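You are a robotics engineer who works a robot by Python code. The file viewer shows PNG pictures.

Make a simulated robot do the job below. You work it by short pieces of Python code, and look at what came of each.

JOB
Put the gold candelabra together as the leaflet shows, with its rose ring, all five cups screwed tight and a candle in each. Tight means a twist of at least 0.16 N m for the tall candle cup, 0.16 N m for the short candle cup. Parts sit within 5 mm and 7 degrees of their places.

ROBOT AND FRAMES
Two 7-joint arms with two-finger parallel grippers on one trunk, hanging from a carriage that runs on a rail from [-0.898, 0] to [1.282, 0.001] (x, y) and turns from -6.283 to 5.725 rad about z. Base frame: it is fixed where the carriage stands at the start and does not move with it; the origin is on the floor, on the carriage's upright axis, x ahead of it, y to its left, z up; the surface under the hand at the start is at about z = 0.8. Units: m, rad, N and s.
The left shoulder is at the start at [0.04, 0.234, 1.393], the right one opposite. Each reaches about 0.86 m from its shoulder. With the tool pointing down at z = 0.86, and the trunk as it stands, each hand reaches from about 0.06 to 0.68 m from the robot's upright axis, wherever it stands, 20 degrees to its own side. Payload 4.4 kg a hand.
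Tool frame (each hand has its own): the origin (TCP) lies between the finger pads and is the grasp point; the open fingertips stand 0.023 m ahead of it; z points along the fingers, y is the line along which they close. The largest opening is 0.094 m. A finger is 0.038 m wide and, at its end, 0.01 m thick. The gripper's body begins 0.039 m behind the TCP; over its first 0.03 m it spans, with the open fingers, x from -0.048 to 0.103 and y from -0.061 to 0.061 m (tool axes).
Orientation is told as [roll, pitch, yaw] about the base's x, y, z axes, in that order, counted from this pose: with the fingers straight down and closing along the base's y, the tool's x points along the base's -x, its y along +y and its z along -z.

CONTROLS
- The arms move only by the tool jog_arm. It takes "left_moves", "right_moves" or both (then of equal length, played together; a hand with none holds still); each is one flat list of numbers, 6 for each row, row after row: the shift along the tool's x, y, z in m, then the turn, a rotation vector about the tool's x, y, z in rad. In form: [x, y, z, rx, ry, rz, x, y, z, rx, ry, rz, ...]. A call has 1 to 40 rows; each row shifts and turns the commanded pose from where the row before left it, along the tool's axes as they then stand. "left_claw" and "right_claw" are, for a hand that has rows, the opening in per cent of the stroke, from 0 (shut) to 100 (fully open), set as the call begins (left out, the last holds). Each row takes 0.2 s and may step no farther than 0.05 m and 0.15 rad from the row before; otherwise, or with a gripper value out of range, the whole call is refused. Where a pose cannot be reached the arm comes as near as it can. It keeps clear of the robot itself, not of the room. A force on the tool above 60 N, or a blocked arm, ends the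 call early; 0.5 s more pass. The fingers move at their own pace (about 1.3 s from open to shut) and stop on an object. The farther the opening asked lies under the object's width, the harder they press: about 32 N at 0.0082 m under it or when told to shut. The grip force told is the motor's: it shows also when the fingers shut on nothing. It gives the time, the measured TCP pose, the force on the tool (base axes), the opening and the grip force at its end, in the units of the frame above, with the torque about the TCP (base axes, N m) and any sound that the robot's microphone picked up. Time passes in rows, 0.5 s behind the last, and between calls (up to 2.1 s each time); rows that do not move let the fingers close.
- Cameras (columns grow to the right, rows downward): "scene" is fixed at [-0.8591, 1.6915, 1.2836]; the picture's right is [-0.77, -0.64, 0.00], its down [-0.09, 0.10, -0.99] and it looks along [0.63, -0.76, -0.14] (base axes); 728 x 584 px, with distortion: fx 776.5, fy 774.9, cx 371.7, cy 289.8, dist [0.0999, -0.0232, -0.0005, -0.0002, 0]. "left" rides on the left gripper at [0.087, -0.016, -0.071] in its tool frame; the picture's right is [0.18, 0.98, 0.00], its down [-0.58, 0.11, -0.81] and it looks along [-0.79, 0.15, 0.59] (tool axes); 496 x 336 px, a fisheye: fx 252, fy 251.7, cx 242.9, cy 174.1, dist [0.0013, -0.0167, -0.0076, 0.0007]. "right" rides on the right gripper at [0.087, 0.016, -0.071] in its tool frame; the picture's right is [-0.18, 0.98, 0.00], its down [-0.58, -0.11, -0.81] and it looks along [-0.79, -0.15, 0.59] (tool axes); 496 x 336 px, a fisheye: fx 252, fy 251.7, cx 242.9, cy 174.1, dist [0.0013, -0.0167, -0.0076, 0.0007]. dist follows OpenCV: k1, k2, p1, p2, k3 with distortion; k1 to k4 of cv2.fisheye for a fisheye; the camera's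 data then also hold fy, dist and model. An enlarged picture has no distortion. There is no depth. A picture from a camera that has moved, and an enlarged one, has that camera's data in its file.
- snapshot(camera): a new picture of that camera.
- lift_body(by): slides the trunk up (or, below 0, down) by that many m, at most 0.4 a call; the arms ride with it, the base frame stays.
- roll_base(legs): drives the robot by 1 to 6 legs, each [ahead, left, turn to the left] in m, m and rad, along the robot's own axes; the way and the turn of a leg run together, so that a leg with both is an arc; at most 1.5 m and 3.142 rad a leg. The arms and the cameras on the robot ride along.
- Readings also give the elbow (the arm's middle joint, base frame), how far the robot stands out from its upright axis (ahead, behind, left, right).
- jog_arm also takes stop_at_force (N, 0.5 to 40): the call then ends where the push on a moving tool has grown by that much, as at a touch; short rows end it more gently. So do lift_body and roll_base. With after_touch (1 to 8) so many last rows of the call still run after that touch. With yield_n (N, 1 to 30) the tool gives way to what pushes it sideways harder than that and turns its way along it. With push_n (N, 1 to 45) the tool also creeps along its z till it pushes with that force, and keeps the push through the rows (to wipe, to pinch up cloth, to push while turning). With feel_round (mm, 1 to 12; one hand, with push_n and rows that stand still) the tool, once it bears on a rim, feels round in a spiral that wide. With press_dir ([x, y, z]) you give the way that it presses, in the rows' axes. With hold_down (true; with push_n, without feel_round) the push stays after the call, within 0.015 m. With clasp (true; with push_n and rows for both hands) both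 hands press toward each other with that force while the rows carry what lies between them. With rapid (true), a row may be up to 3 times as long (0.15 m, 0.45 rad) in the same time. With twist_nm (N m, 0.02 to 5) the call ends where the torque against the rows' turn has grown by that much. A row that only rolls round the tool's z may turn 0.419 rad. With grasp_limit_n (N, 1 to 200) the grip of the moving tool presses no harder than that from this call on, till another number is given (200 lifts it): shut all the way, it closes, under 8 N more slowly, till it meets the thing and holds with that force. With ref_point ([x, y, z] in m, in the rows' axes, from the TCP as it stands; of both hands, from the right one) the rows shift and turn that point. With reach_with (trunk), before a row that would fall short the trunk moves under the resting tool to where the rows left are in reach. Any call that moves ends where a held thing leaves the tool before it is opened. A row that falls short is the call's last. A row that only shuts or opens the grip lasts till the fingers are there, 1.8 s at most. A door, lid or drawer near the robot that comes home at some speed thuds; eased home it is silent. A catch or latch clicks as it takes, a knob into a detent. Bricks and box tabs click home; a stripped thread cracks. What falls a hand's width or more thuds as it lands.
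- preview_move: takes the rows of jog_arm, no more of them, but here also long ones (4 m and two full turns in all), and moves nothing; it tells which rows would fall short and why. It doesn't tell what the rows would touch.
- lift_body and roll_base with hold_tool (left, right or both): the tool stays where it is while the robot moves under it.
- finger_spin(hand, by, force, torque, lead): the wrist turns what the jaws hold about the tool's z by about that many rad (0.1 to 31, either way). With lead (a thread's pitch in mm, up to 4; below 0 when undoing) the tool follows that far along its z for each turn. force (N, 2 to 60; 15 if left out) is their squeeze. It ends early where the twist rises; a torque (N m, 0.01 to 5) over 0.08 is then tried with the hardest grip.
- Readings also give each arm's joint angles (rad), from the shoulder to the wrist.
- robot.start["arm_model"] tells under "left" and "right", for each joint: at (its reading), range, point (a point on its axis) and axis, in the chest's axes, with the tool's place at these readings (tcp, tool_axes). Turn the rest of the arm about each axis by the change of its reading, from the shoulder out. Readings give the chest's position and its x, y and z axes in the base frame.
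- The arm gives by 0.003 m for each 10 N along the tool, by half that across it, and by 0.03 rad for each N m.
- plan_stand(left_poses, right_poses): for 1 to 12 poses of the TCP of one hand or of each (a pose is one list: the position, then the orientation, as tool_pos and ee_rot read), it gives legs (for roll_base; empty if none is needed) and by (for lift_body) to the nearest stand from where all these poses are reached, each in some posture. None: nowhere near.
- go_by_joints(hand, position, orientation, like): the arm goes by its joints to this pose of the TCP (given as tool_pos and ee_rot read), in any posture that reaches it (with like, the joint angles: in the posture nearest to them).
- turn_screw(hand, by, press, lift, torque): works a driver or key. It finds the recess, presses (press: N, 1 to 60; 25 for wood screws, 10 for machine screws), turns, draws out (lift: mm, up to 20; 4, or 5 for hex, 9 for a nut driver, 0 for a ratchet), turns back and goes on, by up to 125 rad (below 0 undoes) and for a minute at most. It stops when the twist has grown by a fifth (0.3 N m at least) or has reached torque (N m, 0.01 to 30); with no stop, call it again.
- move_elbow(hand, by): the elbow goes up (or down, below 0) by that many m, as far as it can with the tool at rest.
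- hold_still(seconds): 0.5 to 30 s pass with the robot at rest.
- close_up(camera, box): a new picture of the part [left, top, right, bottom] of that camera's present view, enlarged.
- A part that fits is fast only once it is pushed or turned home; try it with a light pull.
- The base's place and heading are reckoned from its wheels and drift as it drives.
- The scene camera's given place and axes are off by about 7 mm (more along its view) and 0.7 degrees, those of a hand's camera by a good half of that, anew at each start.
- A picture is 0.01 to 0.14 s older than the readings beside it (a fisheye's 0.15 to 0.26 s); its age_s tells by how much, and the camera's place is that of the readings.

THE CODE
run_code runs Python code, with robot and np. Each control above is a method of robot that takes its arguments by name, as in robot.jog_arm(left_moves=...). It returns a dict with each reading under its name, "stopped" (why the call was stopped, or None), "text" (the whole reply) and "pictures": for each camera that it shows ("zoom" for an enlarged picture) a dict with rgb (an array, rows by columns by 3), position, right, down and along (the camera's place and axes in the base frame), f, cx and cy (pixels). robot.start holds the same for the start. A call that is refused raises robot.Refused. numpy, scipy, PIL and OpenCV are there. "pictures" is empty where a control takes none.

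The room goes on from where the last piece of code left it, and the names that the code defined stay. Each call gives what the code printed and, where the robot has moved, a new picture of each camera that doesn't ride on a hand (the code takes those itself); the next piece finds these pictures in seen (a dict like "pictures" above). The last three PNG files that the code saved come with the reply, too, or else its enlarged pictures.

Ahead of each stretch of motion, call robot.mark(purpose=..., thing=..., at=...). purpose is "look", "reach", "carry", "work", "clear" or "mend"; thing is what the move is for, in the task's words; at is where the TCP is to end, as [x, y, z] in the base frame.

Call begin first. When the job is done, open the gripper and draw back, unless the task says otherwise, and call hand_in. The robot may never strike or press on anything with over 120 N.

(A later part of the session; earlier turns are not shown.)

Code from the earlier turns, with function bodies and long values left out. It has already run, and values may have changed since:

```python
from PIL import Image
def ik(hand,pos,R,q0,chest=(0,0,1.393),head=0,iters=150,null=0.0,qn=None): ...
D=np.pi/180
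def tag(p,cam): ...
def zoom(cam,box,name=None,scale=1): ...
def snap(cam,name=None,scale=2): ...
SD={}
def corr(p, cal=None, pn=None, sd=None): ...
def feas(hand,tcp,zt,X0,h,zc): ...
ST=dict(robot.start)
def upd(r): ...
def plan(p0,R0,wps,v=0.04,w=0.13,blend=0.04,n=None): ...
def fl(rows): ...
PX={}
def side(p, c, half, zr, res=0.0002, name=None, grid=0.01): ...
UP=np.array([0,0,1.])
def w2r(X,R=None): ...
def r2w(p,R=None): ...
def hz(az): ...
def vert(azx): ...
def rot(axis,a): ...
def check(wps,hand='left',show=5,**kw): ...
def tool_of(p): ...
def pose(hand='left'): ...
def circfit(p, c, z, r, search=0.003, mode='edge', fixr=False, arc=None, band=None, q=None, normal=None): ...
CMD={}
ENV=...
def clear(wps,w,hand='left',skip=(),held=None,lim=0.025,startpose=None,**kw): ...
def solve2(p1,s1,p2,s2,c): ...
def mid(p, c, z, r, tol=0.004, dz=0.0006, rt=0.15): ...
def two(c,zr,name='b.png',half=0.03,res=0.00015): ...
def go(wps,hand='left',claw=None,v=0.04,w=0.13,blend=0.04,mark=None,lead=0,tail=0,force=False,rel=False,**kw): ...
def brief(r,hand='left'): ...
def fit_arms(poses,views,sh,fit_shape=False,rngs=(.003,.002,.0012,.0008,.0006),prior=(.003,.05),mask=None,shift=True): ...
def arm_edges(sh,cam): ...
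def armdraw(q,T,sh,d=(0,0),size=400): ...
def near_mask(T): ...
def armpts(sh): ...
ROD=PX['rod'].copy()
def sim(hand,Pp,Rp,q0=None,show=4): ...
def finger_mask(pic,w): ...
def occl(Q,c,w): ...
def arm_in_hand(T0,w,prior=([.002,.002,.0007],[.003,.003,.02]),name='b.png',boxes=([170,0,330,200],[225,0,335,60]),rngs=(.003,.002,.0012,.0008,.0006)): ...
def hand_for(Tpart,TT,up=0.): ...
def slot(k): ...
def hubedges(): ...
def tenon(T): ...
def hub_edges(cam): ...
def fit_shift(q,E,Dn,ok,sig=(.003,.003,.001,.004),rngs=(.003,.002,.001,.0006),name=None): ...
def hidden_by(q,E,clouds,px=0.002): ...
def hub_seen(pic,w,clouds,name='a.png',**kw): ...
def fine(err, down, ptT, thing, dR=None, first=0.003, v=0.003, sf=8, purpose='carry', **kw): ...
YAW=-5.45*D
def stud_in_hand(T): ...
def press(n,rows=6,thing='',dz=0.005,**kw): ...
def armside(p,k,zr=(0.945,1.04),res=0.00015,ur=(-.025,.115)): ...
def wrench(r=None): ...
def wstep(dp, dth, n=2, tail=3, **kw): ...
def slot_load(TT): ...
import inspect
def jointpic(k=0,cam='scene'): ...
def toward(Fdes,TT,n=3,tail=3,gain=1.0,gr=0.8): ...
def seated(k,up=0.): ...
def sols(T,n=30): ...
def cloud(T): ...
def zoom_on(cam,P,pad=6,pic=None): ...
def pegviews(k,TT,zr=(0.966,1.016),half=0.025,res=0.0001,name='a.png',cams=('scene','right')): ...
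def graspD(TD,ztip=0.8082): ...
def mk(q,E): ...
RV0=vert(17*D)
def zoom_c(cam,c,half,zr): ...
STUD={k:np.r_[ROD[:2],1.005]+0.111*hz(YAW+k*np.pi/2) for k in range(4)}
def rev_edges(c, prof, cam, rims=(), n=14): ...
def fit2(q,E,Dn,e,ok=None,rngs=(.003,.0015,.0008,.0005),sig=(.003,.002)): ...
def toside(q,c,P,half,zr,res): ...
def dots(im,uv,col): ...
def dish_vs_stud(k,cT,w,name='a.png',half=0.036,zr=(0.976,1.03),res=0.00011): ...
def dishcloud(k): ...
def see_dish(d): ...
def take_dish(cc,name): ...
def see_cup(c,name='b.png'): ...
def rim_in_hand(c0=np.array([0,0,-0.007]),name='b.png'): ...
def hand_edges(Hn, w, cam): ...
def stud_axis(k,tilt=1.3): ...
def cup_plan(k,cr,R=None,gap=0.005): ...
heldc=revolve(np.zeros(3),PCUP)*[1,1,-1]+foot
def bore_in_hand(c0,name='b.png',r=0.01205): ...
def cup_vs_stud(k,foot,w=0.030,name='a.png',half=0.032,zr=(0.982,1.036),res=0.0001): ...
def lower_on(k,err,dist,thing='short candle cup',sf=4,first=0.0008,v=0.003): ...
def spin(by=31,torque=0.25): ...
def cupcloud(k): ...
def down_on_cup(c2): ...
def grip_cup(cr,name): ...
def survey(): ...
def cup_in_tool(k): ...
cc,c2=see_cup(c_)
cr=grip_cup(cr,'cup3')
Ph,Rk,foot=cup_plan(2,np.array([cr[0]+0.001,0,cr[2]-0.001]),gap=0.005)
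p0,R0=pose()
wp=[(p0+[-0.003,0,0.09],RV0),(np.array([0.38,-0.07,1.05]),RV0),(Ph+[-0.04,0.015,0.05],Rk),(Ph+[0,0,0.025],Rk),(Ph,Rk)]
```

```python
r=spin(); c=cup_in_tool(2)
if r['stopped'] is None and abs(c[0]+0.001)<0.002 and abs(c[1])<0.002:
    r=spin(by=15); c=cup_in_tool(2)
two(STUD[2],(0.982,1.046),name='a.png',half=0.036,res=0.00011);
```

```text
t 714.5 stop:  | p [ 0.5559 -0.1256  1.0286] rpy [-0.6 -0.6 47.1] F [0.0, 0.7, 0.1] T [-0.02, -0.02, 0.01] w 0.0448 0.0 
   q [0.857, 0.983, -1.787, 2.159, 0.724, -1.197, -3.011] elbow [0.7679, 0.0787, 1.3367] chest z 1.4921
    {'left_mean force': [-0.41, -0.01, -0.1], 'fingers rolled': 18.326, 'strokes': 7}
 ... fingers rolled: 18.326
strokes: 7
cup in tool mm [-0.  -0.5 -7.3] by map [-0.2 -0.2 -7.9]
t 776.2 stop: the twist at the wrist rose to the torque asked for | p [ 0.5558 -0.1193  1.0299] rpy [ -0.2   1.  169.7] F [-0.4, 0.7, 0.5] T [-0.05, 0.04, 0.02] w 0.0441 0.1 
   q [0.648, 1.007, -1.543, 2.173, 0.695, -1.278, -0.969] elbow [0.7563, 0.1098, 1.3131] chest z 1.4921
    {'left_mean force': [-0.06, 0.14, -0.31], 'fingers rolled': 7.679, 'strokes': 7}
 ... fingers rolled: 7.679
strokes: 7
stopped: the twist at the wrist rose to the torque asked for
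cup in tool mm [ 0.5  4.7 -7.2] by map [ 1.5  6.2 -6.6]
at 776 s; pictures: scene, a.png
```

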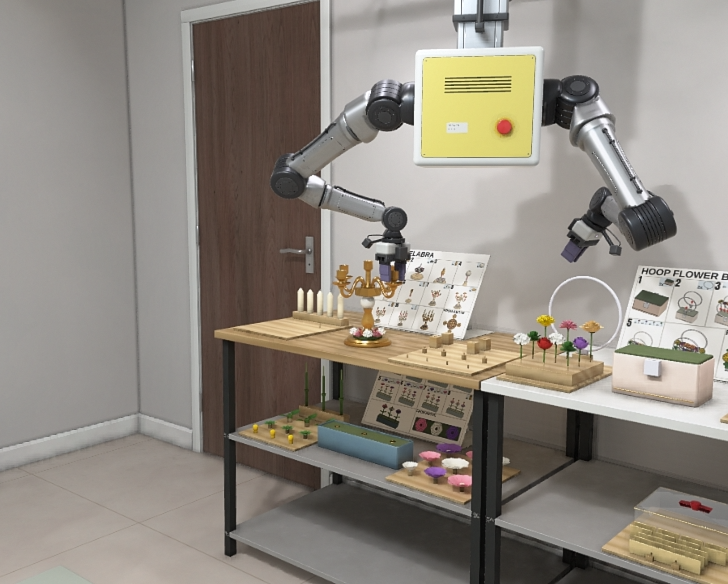

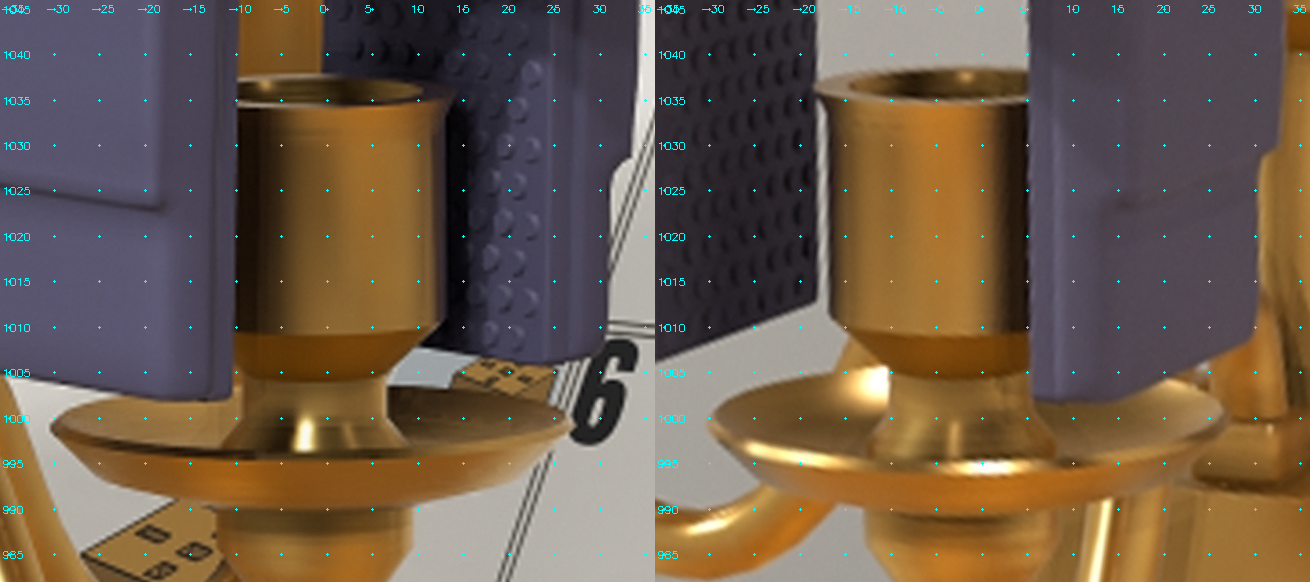

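```python
ENV['top2']=cupcloud(2)
dn=np.array([0,0,-1.]); picks=[np.r_[PX['w%d'%i][:2],0.893] for i in range(5)]
places={k:np.r_[STUD[k][:2],1.10] for k in range(4)}; places['c']=np.r_[ROD[:2],1.122]
def dsw(tcp,X0,h,zc): return np.linalg.norm(np.array(tcp)+[0,0,.162]-(np.array([X0,0,zc])+rot(UP,h)@[.04,.2344,0]))
rows_=[]
for zc in (1.39,1.44,1.491,1.53):
  for h in (-40,-50,-60,-70,-80):
    for X0 in np.arange(0.36,0.62,0.03):
        fp=[feas('left',p,dn,X0,h*D,zc) if dsw(p,X0,h*D,zc)<0.672 else 0 for p in picks]
        fq=[min(feas('left',p+[0,0,u],dn,X0,h*D,zc) for u in (0,0.045)) for p in places.values()]
        rows_.append((sum(f>3 for f in fp)+sum(f>3 for f in fq),zc,h,round(X0,2),fp,fq,round(dsw(picks[4],X0,h*D,zc),3),[round(dsw(p+[0,0,.045],X0,h*D,zc),2) for p in places.values()]))
for a in sorted(rows_,key=lambda a:-a[0])[:30]: print(a)
print(ST['chest position'],ST['robot x, y, heading'],ST['trunk travel left (down, up)'])
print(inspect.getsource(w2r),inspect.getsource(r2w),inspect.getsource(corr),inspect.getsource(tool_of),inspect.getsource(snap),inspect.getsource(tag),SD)
```

```text
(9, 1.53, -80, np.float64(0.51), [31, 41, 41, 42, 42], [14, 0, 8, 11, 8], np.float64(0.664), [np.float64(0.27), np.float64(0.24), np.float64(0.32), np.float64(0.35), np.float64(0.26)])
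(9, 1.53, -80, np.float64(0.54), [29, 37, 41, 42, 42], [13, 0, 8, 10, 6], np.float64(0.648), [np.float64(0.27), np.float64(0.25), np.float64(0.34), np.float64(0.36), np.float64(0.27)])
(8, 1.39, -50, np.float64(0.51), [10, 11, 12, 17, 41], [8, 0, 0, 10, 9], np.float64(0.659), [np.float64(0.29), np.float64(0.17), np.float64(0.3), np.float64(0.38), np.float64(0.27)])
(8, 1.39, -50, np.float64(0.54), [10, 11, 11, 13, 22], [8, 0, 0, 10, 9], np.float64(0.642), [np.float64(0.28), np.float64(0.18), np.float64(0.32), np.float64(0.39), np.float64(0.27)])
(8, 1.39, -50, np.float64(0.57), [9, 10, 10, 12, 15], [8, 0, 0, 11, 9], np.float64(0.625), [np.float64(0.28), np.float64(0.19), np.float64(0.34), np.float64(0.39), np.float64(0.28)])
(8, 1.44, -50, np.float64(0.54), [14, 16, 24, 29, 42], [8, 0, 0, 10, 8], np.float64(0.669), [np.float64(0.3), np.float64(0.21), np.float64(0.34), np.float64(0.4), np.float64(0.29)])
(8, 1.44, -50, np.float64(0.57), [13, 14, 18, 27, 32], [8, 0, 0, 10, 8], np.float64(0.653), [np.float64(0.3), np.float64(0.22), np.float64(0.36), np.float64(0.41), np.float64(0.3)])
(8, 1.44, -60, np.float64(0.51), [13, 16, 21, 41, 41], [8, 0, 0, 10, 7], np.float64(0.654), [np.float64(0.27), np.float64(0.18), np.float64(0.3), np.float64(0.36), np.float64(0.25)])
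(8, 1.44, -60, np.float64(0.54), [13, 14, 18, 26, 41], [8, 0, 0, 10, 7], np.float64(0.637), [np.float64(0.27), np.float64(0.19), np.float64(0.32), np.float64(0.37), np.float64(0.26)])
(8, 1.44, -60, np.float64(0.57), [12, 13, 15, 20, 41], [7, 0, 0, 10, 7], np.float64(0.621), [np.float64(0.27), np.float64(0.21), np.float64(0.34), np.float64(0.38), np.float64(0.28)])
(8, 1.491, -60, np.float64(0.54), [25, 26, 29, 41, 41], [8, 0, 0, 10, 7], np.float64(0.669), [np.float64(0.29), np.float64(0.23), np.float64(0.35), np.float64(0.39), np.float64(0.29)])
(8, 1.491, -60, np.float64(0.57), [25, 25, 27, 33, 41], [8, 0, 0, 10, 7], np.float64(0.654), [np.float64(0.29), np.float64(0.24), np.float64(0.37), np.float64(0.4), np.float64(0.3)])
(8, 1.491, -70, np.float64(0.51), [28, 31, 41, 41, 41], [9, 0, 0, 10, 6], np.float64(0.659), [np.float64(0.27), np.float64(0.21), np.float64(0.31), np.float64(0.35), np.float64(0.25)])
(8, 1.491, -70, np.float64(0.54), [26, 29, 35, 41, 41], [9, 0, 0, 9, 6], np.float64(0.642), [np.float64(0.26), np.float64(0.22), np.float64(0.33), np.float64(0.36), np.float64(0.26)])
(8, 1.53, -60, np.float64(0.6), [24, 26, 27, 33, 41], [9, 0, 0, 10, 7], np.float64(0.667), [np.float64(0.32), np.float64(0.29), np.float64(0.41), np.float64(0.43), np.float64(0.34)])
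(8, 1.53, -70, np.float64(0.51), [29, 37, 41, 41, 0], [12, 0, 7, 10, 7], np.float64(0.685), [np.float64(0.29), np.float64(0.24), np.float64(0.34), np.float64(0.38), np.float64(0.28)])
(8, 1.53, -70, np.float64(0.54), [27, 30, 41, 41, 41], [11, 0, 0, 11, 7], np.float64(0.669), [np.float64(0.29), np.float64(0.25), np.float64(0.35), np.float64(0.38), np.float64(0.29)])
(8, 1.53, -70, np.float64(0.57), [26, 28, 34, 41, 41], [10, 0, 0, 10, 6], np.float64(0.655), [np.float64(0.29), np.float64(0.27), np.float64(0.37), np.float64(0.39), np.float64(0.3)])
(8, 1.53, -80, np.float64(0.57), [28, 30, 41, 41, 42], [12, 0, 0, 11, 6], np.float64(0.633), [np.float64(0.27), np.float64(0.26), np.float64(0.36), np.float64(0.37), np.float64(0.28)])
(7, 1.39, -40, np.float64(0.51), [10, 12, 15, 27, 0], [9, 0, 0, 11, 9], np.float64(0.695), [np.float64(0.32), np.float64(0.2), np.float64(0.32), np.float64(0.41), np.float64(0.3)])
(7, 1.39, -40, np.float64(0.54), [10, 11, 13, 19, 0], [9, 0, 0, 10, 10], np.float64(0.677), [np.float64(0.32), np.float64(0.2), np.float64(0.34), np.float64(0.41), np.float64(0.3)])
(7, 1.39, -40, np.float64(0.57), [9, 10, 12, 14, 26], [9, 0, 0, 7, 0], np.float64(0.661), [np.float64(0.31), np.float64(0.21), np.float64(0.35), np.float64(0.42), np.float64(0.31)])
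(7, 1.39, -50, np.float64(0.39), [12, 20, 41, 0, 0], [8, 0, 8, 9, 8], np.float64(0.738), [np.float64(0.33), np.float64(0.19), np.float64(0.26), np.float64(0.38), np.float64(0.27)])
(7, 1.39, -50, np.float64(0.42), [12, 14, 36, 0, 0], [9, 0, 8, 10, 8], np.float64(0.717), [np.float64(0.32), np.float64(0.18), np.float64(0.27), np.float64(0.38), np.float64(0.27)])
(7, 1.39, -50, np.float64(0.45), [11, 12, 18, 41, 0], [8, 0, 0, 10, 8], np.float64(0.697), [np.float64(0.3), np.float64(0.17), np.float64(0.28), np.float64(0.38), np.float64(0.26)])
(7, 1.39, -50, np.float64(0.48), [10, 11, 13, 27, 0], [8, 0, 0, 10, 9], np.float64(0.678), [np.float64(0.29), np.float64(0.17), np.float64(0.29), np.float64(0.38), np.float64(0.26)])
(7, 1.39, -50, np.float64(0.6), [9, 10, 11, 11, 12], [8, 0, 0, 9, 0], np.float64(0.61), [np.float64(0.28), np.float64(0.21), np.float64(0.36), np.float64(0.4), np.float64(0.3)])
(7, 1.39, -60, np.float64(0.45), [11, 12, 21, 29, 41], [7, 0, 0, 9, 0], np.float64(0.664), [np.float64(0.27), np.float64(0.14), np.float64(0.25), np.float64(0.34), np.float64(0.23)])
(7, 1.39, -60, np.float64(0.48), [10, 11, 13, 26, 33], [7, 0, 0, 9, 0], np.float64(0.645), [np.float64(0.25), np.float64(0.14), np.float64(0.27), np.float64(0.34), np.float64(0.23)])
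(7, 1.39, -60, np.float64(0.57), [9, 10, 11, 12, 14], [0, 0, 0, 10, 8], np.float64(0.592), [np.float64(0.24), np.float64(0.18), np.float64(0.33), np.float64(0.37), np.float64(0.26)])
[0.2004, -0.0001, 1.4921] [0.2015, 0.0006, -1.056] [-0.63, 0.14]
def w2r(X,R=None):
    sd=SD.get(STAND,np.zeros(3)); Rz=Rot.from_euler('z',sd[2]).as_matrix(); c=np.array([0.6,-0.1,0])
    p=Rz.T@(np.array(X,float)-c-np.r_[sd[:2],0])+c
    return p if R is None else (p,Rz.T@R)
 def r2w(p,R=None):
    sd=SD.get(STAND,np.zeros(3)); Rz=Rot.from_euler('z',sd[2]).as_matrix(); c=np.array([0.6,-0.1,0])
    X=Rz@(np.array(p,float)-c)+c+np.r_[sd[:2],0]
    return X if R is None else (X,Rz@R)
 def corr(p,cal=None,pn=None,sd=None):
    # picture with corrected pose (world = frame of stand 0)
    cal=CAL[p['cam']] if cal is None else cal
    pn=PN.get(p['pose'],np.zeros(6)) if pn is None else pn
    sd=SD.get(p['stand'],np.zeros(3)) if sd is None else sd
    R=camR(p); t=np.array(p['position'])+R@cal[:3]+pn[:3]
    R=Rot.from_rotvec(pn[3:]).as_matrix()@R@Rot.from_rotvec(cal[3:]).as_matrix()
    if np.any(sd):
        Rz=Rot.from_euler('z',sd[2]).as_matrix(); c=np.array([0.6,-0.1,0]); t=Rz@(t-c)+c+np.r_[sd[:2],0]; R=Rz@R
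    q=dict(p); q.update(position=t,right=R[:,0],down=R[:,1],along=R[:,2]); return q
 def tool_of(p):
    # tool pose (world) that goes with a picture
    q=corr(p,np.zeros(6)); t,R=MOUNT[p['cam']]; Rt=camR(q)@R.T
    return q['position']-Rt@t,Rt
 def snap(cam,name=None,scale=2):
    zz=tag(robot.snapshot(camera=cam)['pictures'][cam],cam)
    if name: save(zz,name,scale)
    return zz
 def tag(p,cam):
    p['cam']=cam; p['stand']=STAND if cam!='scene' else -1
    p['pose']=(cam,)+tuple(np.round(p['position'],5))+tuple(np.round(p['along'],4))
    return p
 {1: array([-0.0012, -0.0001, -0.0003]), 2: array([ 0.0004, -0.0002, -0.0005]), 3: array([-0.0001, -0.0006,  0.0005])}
at 776 s; pictures: none, as the robot has not moved
```

```python
pr,Rr_=pose('right'); ch0=np.array(ST['chest position']); h0=ST['robot x, y, heading'][2]
Rloc=[rot(UP,-h0)@(x-ch0) for x in (pr+0.02*Rr_[:,2],pr-0.07*Rr_[:,2],pr-0.162*Rr_[:,2],pr+Rr_@[.097,.018,-.085])]
def rightpts(X0,h,zc): return np.array([np.array([X0,0,zc])+rot(UP,h)@x for x in Rloc])
def rdist(X0,h,zc):
    Q=rightpts(X0,h,zc); return min(np.linalg.norm(Q-(p+[0,0,u]),axis=1).min() for p in places.values() for u in (0,.08,.16,.21))
rows_=[]
for zc in (1.53,1.56,1.59,1.615):
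  for h in (-70,-80,-90,-100,-110):
    for X0 in np.arange(0.5,0.86,0.03):
        fp=[feas('left',p,dn,X0,h*D,zc) if dsw(p,X0,h*D,zc)<0.672 else 0 for p in picks]
        if min(fp)==0: continue
        fq=[min(feas('left',p+[0,0,u],dn,X0,h*D,zc) for u in (0,0.045)) for p in places.values()]
        rows_.append((min(fp+fq),zc,h,round(float(X0),2),fp,fq,round(float(max(dsw(p,X0,h*D,zc) for p in picks)),3),[round(float(dsw(p+[0,0,.045],X0,h*D,zc)),2) for p in places.values()],round(float(rdist(X0,h*D,zc)),3)))
for a in sorted(rows_,key=lambda a:-a[0])[:40]: print(a)
rpy=[0,0,float(np.pi)]
print(robot.plan_stand(left_poses=[[float(a) for a in p]+rpy for p in [picks[0],picks[4]]+[p+[0,0,u] for p in places.values() for u in (0,.045)]])['text'])
```

```text
(21, 1.59, -90, 0.56, [38, 41, 41, 42, 42], [22, 21, 21, 22, 22], 0.669, [0.3, 0.31, 0.38, 0.38, 0.31], 0.265)
(20, 1.59, -80, 0.59, [29, 37, 41, 41, 41], [22, 21, 20, 20, 20], 0.671, [0.32, 0.32, 0.41, 0.41, 0.34], 0.223)
(20, 1.59, -90, 0.59, [31, 41, 41, 42, 42], [22, 21, 20, 21, 21], 0.655, [0.31, 0.32, 0.4, 0.39, 0.32], 0.238)
(20, 1.59, -100, 0.62, [30, 41, 40, 41, 41], [23, 21, 20, 22, 21], 0.633, [0.3, 0.33, 0.41, 0.38, 0.32], 0.228)
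(20, 1.59, -110, 0.62, [33, 40, 41, 41, 41], [22, 20, 20, 21, 21], 0.629, [0.29, 0.33, 0.39, 0.35, 0.31], 0.248)
(20, 1.59, -110, 0.65, [30, 40, 40, 41, 41], [22, 21, 20, 22, 21], 0.616, [0.3, 0.35, 0.41, 0.37, 0.32], 0.218)
(20, 1.615, -90, 0.62, [30, 41, 41, 41, 42], [22, 21, 20, 21, 21], 0.664, [0.34, 0.36, 0.44, 0.42, 0.36], 0.214)
(20, 1.615, -100, 0.59, [41, 41, 41, 42, 42], [22, 21, 20, 22, 22], 0.667, [0.32, 0.34, 0.4, 0.38, 0.33], 0.259)
(20, 1.615, -100, 0.62, [34, 41, 41, 42, 42], [23, 21, 20, 22, 21], 0.654, [0.32, 0.35, 0.42, 0.4, 0.34], 0.23)
(20, 1.615, -110, 0.62, [41, 41, 41, 41, 42], [22, 20, 20, 21, 22], 0.651, [0.31, 0.35, 0.41, 0.37, 0.33], 0.25)
(20, 1.615, -110, 0.65, [33, 41, 40, 41, 41], [22, 21, 20, 22, 21], 0.638, [0.32, 0.37, 0.43, 0.39, 0.34], 0.221)
(19, 1.59, -90, 0.62, [29, 35, 41, 41, 42], [22, 21, 19, 21, 20], 0.643, [0.31, 0.33, 0.42, 0.4, 0.34], 0.211)
(19, 1.59, -100, 0.56, [40, 40, 41, 41, 42], [23, 19, 21, 22, 22], 0.66, [0.29, 0.31, 0.37, 0.35, 0.29], 0.286)
(19, 1.59, -100, 0.59, [36, 40, 41, 41, 41], [22, 19, 20, 22, 22], 0.646, [0.29, 0.32, 0.39, 0.36, 0.3], 0.257)
(19, 1.615, -100, 0.65, [30, 41, 41, 41, 42], [22, 21, 19, 21, 22], 0.642, [0.33, 0.37, 0.44, 0.41, 0.36], 0.202)
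(19, 1.615, -110, 0.59, [41, 40, 41, 42, 42], [23, 19, 21, 22, 22], 0.664, [0.31, 0.34, 0.39, 0.36, 0.31], 0.28)
(19, 1.615, -110, 0.68, [30, 37, 41, 40, 41], [22, 21, 19, 21, 21], 0.627, [0.33, 0.38, 0.45, 0.41, 0.36], 0.191)
(18, 1.59, -100, 0.65, [29, 33, 40, 40, 41], [22, 21, 19, 21, 18], 0.621, [0.31, 0.35, 0.43, 0.39, 0.34], 0.199)
(18, 1.59, -110, 0.59, [40, 40, 41, 41, 41], [23, 18, 21, 22, 22], 0.643, [0.29, 0.32, 0.37, 0.34, 0.29], 0.278)
(18, 1.615, -80, 0.65, [28, 30, 41, 41, 41], [22, 21, 18, 20, 21], 0.668, [0.36, 0.37, 0.47, 0.46, 0.39], 0.183)
(18, 1.615, -90, 0.65, [28, 33, 41, 41, 41], [22, 21, 18, 21, 21], 0.653, [0.34, 0.37, 0.46, 0.44, 0.37], 0.189)
(18, 1.615, -100, 0.68, [28, 32, 41, 41, 42], [21, 21, 18, 20, 21], 0.632, [0.34, 0.39, 0.47, 0.43, 0.38], 0.173)
(18, 1.615, -110, 0.71, [28, 31, 41, 40, 41], [22, 20, 18, 21, 21], 0.617, [0.34, 0.4, 0.47, 0.42, 0.38], 0.162)
(17, 1.59, -110, 0.56, [40, 41, 41, 41, 42], [22, 17, 21, 23, 22], 0.658, [0.28, 0.31, 0.35, 0.33, 0.28], 0.308)
(17, 1.59, -110, 0.68, [29, 31, 40, 40, 41], [22, 21, 19, 21, 17], 0.604, [0.3, 0.36, 0.44, 0.39, 0.34], 0.188)
(17, 1.615, -90, 0.68, [27, 30, 41, 41, 41], [22, 20, 17, 20, 20], 0.643, [0.35, 0.39, 0.48, 0.45, 0.39], 0.165)
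(17, 1.615, -100, 0.71, [27, 29, 37, 41, 41], [22, 20, 17, 21, 20], 0.623, [0.35, 0.4, 0.49, 0.45, 0.4], 0.146)
(17, 1.615, -110, 0.74, [27, 29, 35, 41, 40], [22, 20, 17, 21, 20], 0.608, [0.35, 0.42, 0.5, 0.44, 0.4], 0.133)
(16, 1.56, -100, 0.53, [40, 41, 41, 41, 41], [23, 16, 16, 18, 22], 0.652, [0.26, 0.27, 0.32, 0.32, 0.25], 0.316)
(16, 1.59, -80, 0.62, [27, 30, 41, 41, 41], [22, 21, 19, 21, 16], 0.659, [0.33, 0.34, 0.43, 0.43, 0.35], 0.2)
(16, 1.59, -100, 0.68, [27, 30, 41, 40, 41], [21, 21, 18, 21, 16], 0.61, [0.32, 0.37, 0.45, 0.41, 0.36], 0.17)
(16, 1.59, -110, 0.71, [27, 30, 36, 40, 41], [22, 20, 18, 21, 16], 0.594, [0.32, 0.38, 0.46, 0.41, 0.36], 0.158)
(16, 1.615, -80, 0.68, [27, 28, 33, 41, 41], [21, 20, 16, 19, 20], 0.659, [0.37, 0.39, 0.49, 0.47, 0.4], 0.167)
(15, 1.59, -90, 0.65, [27, 30, 41, 41, 41], [21, 21, 19, 21, 15], 0.631, [0.32, 0.35, 0.44, 0.42, 0.35], 0.185)
(15, 1.615, -90, 0.71, [26, 28, 31, 41, 41], [21, 20, 15, 19, 20], 0.634, [0.37, 0.41, 0.5, 0.47, 0.41], 0.143)
(15, 1.615, -100, 0.74, [26, 28, 31, 41, 41], [21, 20, 15, 20, 20], 0.615, [0.37, 0.42, 0.51, 0.47, 0.42], 0.12)
(15, 1.615, -110, 0.77, [26, 28, 30, 41, 41], [21, 19, 15, 20, 20], 0.6, [0.37, 0.44, 0.52, 0.46, 0.42], 0.104)
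(14, 1.56, -90, 0.53, [40, 40, 41, 41, 42], [22, 19, 14, 15, 17], 0.661, [0.27, 0.27, 0.34, 0.34, 0.27], 0.294)
(14, 1.56, -100, 0.56, [39, 40, 41, 41, 41], [23, 18, 14, 15, 21], 0.636, [0.26, 0.28, 0.34, 0.33, 0.27], 0.287)
(14, 1.59, -80, 0.65, [26, 28, 33, 41, 41], [22, 21, 18, 20, 14], 0.648, [0.34, 0.35, 0.45, 0.44, 0.37], 0.18)
legs: [[0.3322, 0.5812, 0.0], [0.0, 0.0, -1.047]]
by: 0.0
at 776 s; pictures: scene
```

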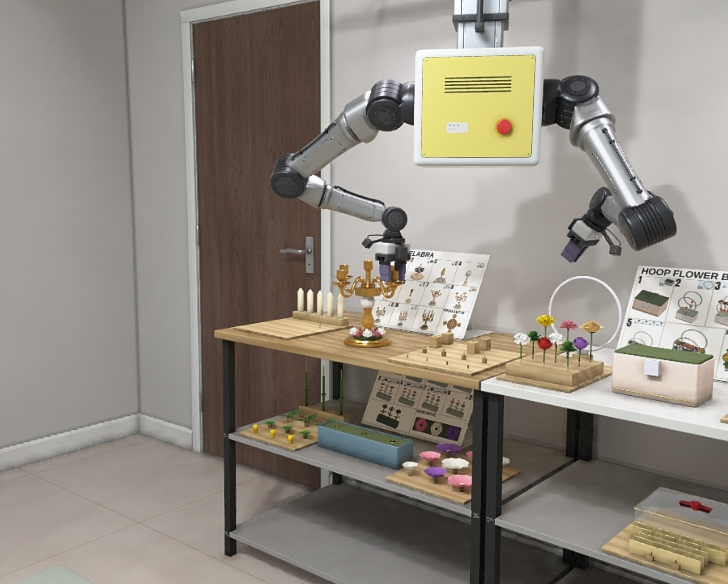

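```python
X0,H0,ZC=0.60,-88*D,1.595
qn=np.array(ST['left_joint angles']); RC=vert(0.); ch=[X0,0,ZC]
seq=[np.array([0.85,-0.27,1.15])]
for i,k in zip(range(5),(3,0,2,1,'c')):
    seq+=[picks[i]+[0,0,.1],picks[i],picks[i]+[0,0,.12],np.array([0.80,-0.25,1.165]),places[k]+[0,0,.055],places[k],places[k]+[0,0,.06],np.array([0.80,-0.25,1.165])]
q=qn.copy(); prev=seq[0]
for n_,p in enumerate(seq):
    for t in np.linspace(0,1,6)[1:]: q,e,P=ik('left',prev+(p-prev)*t,RC,q,chest=ch,head=H0,iters=40)
    prev=p
    if n_%8 in (2,5,6): print(np.round(p,3),np.round(q,2),round(e,4),'elbow',np.round(P[3],2))
print(rightpts(X0,H0,ZC))
```

```text
[ 0.91  -0.28   0.893] [ 0.39  0.7  -1.49  1.28  0.69 -0.74 -0.65] 0.0 elbow [ 1.06 -0.14  1.31]
[ 0.656 -0.247  1.155] [ 0.54  0.46 -1.46  2.14  0.59 -1.71 -0.06] 0.0 elbow [ 0.98 -0.21  1.3 ]
[ 0.656 -0.247  1.1  ] [ 0.5   0.45 -1.5   1.99  0.53 -1.57 -0.11] 0.0 elbow [ 0.98 -0.2   1.29]
[ 0.96  -0.282  0.893] [ 0.39  0.76 -1.49  1.23  0.79 -0.66 -0.78] 0.0 elbow [ 1.07 -0.14  1.33]
[ 0.777 -0.147  1.155] [ 0.36  0.86 -1.54  2.43  0.38 -1.58 -0.05] 0.0 elbow [ 1.1  -0.12  1.34]
[ 0.777 -0.147  1.1  ] [ 0.32  0.83 -1.57  2.26  0.33 -1.44 -0.08] 0.0 elbow [ 1.09 -0.11  1.33]
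[ 1.01  -0.283  0.893] [ 0.41  0.8  -1.5   1.16  0.93 -0.58 -0.93] 0.0 elbow [ 1.09 -0.14  1.34]
[ 0.556 -0.126  1.155] [ 0.36  0.17 -1.63  2.1   0.37 -1.89  0.15] 0.0 elbow [ 0.87 -0.16  1.24]
[ 0.556 -0.126  1.1  ] [ 0.34  0.19 -1.66  1.96  0.33 -1.72  0.11] 0.0 elbow [ 0.88 -0.15  1.24]
[ 1.06  -0.285  0.893] [ 0.42  0.83 -1.51  1.05  1.13 -0.52 -1.15] 0.0 elbow [ 1.1  -0.14  1.34]
[ 0.677 -0.026  1.155] [ 0.17  0.51 -1.79  2.38  0.07 -1.85  0.17] 0.0 elbow [ 0.99 -0.08  1.26]
[ 0.677 -0.026  1.1  ] [ 0.17  0.53 -1.8   2.22  0.06 -1.67  0.17] 0.0 elbow [ 1.   -0.08  1.26]
[ 1.111 -0.288  0.893] [ 0.43  0.83 -1.51  0.9   1.4  -0.48 -1.46] 0.0 elbow [ 1.1  -0.14  1.35]
[ 0.667 -0.136  1.177] [ 0.44  0.48 -1.64  2.37  0.42 -1.84  0.15] 0.0 elbow [ 0.99 -0.17  1.28]
[ 0.667 -0.136  1.122] [ 0.41  0.5  -1.68  2.22  0.36 -1.68  0.11] 0.0 elbow [ 0.99 -0.16  1.28]
[[ 0.3586 -0.2345  1.1964]
 [ 0.3132 -0.2108  1.2704]
 [ 0.2667 -0.1865  1.346 ]
 [ 0.2435 -0.1536  1.2275]]
at 776 s; pictures: none, as the robot has not moved
```

```python
p0,R0=pose(); dy=R0@[0,0.004,0]
r=go([(p0+dy+[0,0,0.014],R0)],v=0.01,rel=True,mark=('clear','short candle cup'))
robot.mark(purpose='clear',thing='short candle cup',at=[0.556,-0.123,1.147])
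r=upd(robot.lift_body(by=0.103)); brief(r)
hd=r['robot x, y, heading']; dx=0.59-hd[0]
robot.mark(purpose='reach',thing='candle',at=[0.85,-0.27,1.147])
r=upd(robot.roll_base(legs=[[float(dx*np.cos(hd[2])),float(-dx*np.sin(hd[2])),0.0],[0.0,0.0,float(H0-hd[2])]]))
STAND=4; SD[4]=SD[3].copy(); CMD['left']=None; CMD['right']=None; brief(r); print(r['robot x, y, heading'],r['chest position'],r['right_tool_pos'])
Image.fromarray(snap('left')['rgb']).resize((992,672)).save('a.png'); Image.fromarray(snap('right')['rgb']).resize((992,672)).save('b.png')
```

```text
t 777.0 stop:  | p [ 0.5548 -0.124   1.0435] rpy [ -0.1   1.1 169.7] F [0.3, -0.4, -0.2] T [-0.02, 0.01, 0.01] w 0.0441 0.2 
   q [0.667, 1.012, -1.531, 2.204, 0.717, -1.309, -0.963] elbow [0.7532, 0.112, 1.3153] chest z 1.4921
   off aim mm [-0.3 -0.8 -0.4] mrad [-1.7 -1.1  0. ]
t 780.0 stop: the arm was blocked (the scanner: something stands in the trunk's way); the commanded pose is now the measured one | p [ 0.554  -0.1231  1.1312] rpy [ -0.2   1.  169.7] F [-0.9, 0.6, 0.3] T [0.03, 0.01, -0.01] w 0.0441 0.0 
   q [0.667, 1.012, -1.534, 2.203, 0.717, -1.307, -0.963] elbow [0.7552, 0.1075, 1.4075] chest z 1.5822
    {'stops so far': 1}
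t 785.9 stop: stopped in leg 2: the robot was blocked (the scanner: something stands in the base's way); the commanded pose is now the measured one | p [ 0.9111 -0.1859  1.1331] rpy [ -0.    1.2 158.8] F [0.3, 0.3, 0.1] T [0.04, 0.0, -0.02] w 0.0441 0.1 
   q [0.667, 1.012, -1.534, 2.203, 0.717, -1.307, -0.963] elbow [1.1529, 0.0058, 1.4058] chest z 1.5824
    {'stops so far': 2}
[0.5894, 0.0016, -1.236] [0.5879, 0.0002, 1.5824] [0.4116, -0.2918, 1.1981]
at 786 s; pictures: scene, a.png, b.png
```

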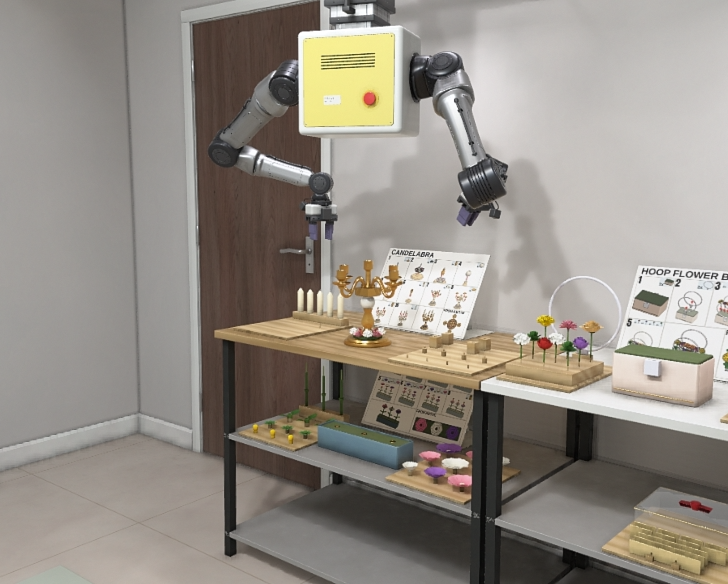

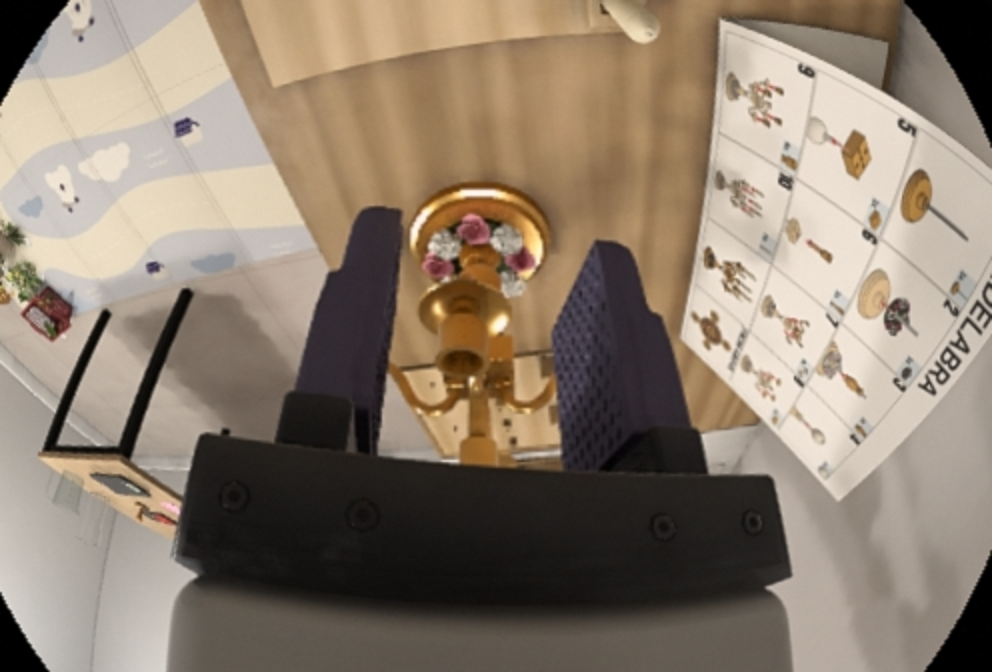

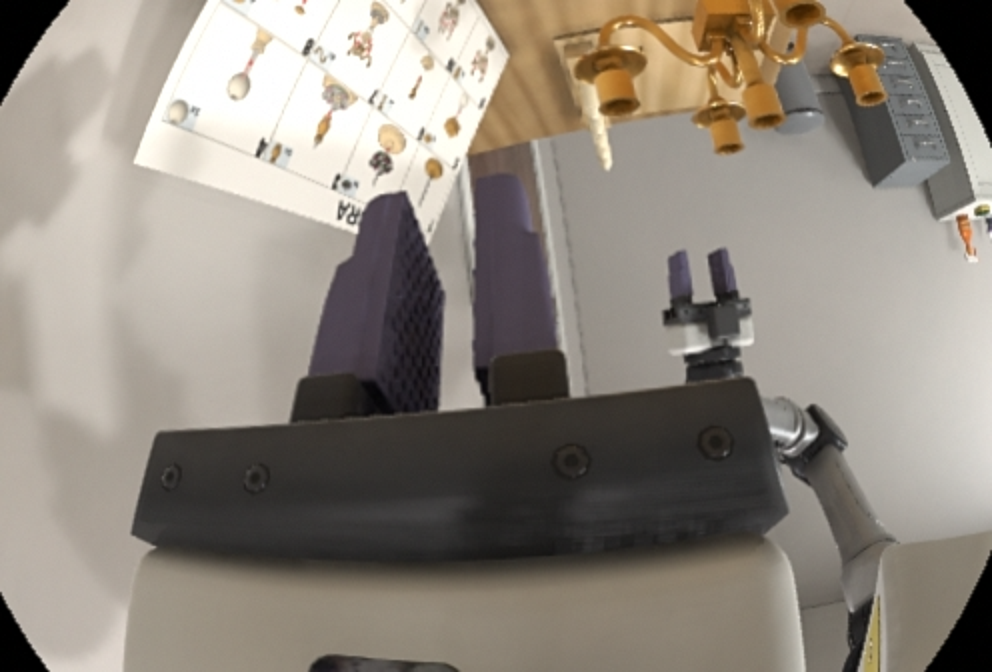

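```python
print(r['text'][r['text'].find('left joints allow'):])
ch=ST['chest position']; hd=ST['robot x, y, heading'][2]
print([round(float(dsw(p,ch[0],hd,ch[2])),3) for p in picks],[feas('left',p,dn,ch[0],hd,ch[2]) for p in picks],{k:(feas('left',p,dn,ch[0],hd,ch[2]),feas('left',p+[0,0,.045],dn,ch[0],hd,ch[2])) for k,p in places.items()})
p0,R0=pose()
def pv(wps):
    rows,Pp,Rp=plan(p0,R0,wps); return robot.preview_move(left_moves=fl(rows[:40]))['text']
for i in range(5): print('pick',i,pv([(picks[i]+[0,0,.1],RC),(picks[i],RC)]))
for k,p in places.items(): print('place',k,pv([(np.array([0.80,-0.25,1.16]),RC),(p+[0,0,.045],RC),(p,RC)]))
s=snap('scene'); Image.fromarray(zoom('scene',[260,0,500,150])['rgb']).save('a.png')
```

```text
e
[0.623, 0.633, 0.646, 0.663, 0.684] [27, 30, 41, 41, 41] {0: (22, 22), 1: (21, 21), 2: (19, 20), 3: (20, 20), 'c': (21, 13)}
pick 0 every row is in reach
pick 1 every row is in reach
pick 2 every row is in reach
pick 3 every row is in reach
pick 4 every row is in reach
place 0 every row is in reach
place 1 every row is in reach
place 2 every row is in reach
place 3 every row is in reach
place c every row is in reach
at 786 s; pictures: scene, a.png
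```

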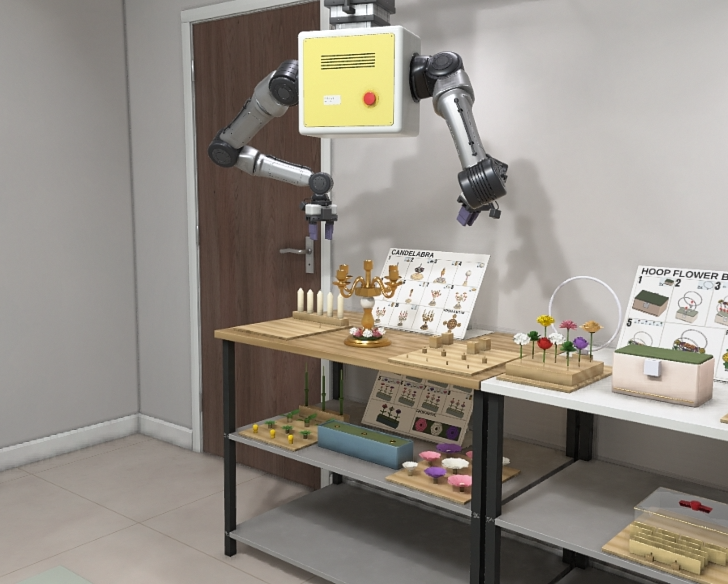

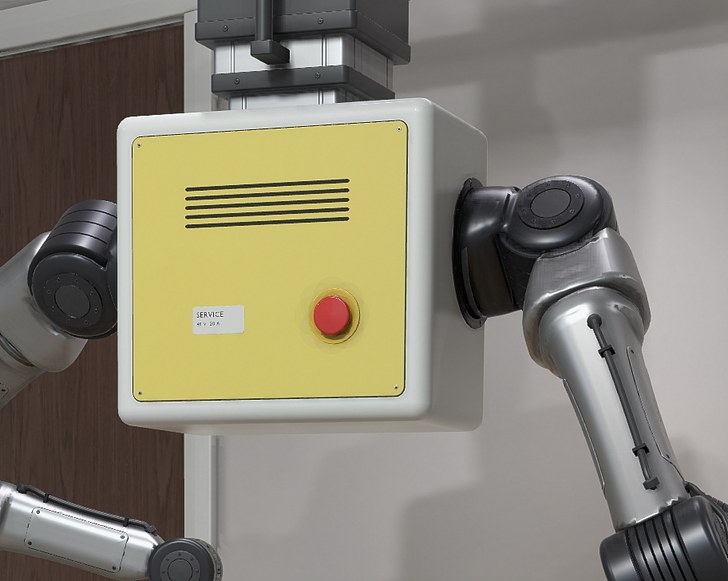

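```python
CUPC={k:np.r_[STUD[k][:2]+0.0009*hz(YAW+k*np.pi/2)[:2],1.0363] for k in range(4)}; CUPC['c']=np.r_[ROD[:2],1.058]
ims=[]
for k,c in CUPC.items():
    z=c[2]-0.012; qs=[zoom_c(cam,c,0.03,(c[2]-.04,c[2]+.02)) for cam in ('scene','right')]; m=[mid(q_,c,z,0.0145,tol=0.005,dz=0.002,rt=0.04) for q_ in qs]
    cc,rr,_=circfit(qs[1],c,c[2],0.0122,band=0.0003,search=0.005)
    print(k,np.round(np.array(m)*1000,2).tolist(),np.round(solve2(qs[0],m[0][0],qs[1],m[1][0],c)[:2]*1000,1),'rim by right',np.round((cc-c)*1000,1),round(rr*1000,2))
    ims.append(np.vstack([side(q_,c,0.02,(c[2]-.03,c[2]+.015),res=0.00015,grid=0.005) for q_ in qs]))
Image.fromarray(np.hstack(ims)).save('a.png')
c=np.r_[PX['w0'][:2],0.87]; q1=zoom_on('scene',np.array([c+[-.03,.03,-.07],c+[.22,-.03,.07]])); Image.fromarray(q1['rgb']).save('b.png')
zl=zoom('left',[180,120,300,240]); cc,rr,_=circfit(zl,CUPC[0],CUPC[0][2],0.0122,band=0.0003,search=0.005); print('cup0 by left',np.round((cc-CUPC[0])*1000,1),rr)
```

```text
0 [[1.57, 14.4], [2.32, 14.45]] [ 0.  -2.4] rim by right [ 5.  -1.3  0. ] 12.27
1 [[-0.08, 14.45], [3.17, 14.5]] [ 2.2 -2.4] rim by right [5.6 0.1 0. ] 11.79
2 [[-1.95, 15.07], [-0.1, 14.37]] [1.7 1. ] rim by right [4.5 2.6 0. ] 12.2
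3 [[0.35, 14.37], [0.15, 14.47]] [-0.3 -0.2] rim by right [ 3.  -0.1  0. ] 12.28
c [[-0.1, 14.27], [1.12, 14.6]] [ 0.9 -0.9] rim by right [5.4 0.7 0. ] 12.31
cup0 by left [-2.5 -1.1  0. ] 0.01205
at 786 s; pictures: a.png, b.png
```

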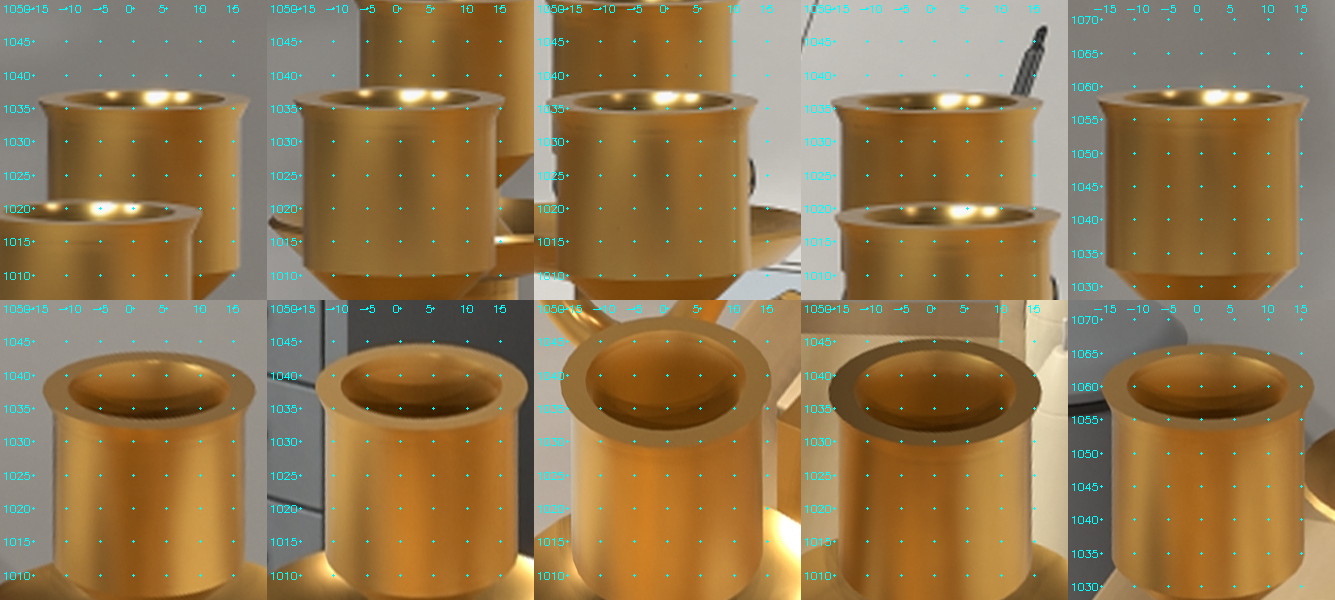

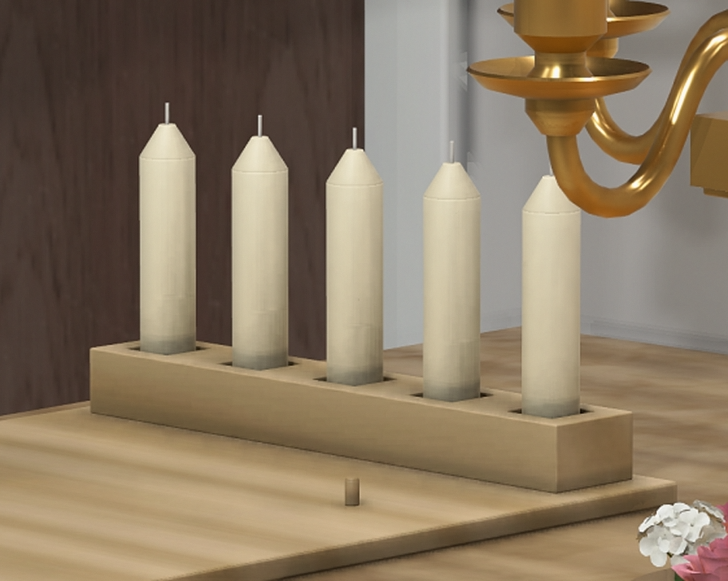

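```python
for k in range(4): CUPC[k]=CUPC[k]-0.0015*hz(YAW+k*np.pi/2+np.pi/2)
for i in range(1,5): c=np.r_[PX['w%d'%i][:2],0.87]; print(i,mid(q1,c,0.87,0.0105,dz=0.01,rt=0.12))
Image.fromarray(side(q1,np.r_[PX['w2'][:2],0],0.03,(0.81,0.935),res=0.00015,grid=0.005)).save('c.png')
WK=0.034; p0,R0=pose(); hov=lambda i: np.r_[PX['w%d'%i][:2],0.962]
wp=[(hov(0)+[0,0.01,0.07],RC),(hov(0),RC)]
clear(wp,0.044,lim=0.04); clear([(picks[0],RC)],WK,startpose=wp[-1],lim=0.04)
r=go(wp,claw=WK,mark=('reach','candle'),tail=2)
Image.fromarray(snap('left')['rgb']).resize((992,672)).save('a.png')
```

```text
1 (np.float64(5e-05), np.float64(0.01027))
2 (np.float64(2e-05), np.float64(0.01037))
3 (np.float64(-8e-05), np.float64(0.01039))
4 (np.float64(-0.0), np.float64(0.01047))
clear(mm) of 29: {'cand0': (25.5, 'f+', 28)}
clear(mm) of 12: {'cand0': (6.5, 'f+', 9), 'cand1': (26.0, 'f+', 6), 'cand2': (35.2, 'cam', 11), 'rack': (38.5, 'f+', 11)}
t 788.1 stop:  | p [ 0.9102 -0.2805  0.9617] rpy [  -0.    -0.1 -179.8] F [1.1, -0.4, 0.4] T [0.03, 0.02, 0.02] w 0.0341 0.0 
   q [0.557, 0.632, -1.463, 1.454, 0.747, -1.025, -0.883] elbow [1.0663, -0.0612, 1.3125] chest z 1.5824
    {'left_mean force': [0.68, -0.04, -0.39], 'stops so far': 2}
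   off aim mm [-0.1 -0.7 -0.3] mrad [0.6 0.9 3.4]
at 788 s; pictures: scene, c.png, a.png
```

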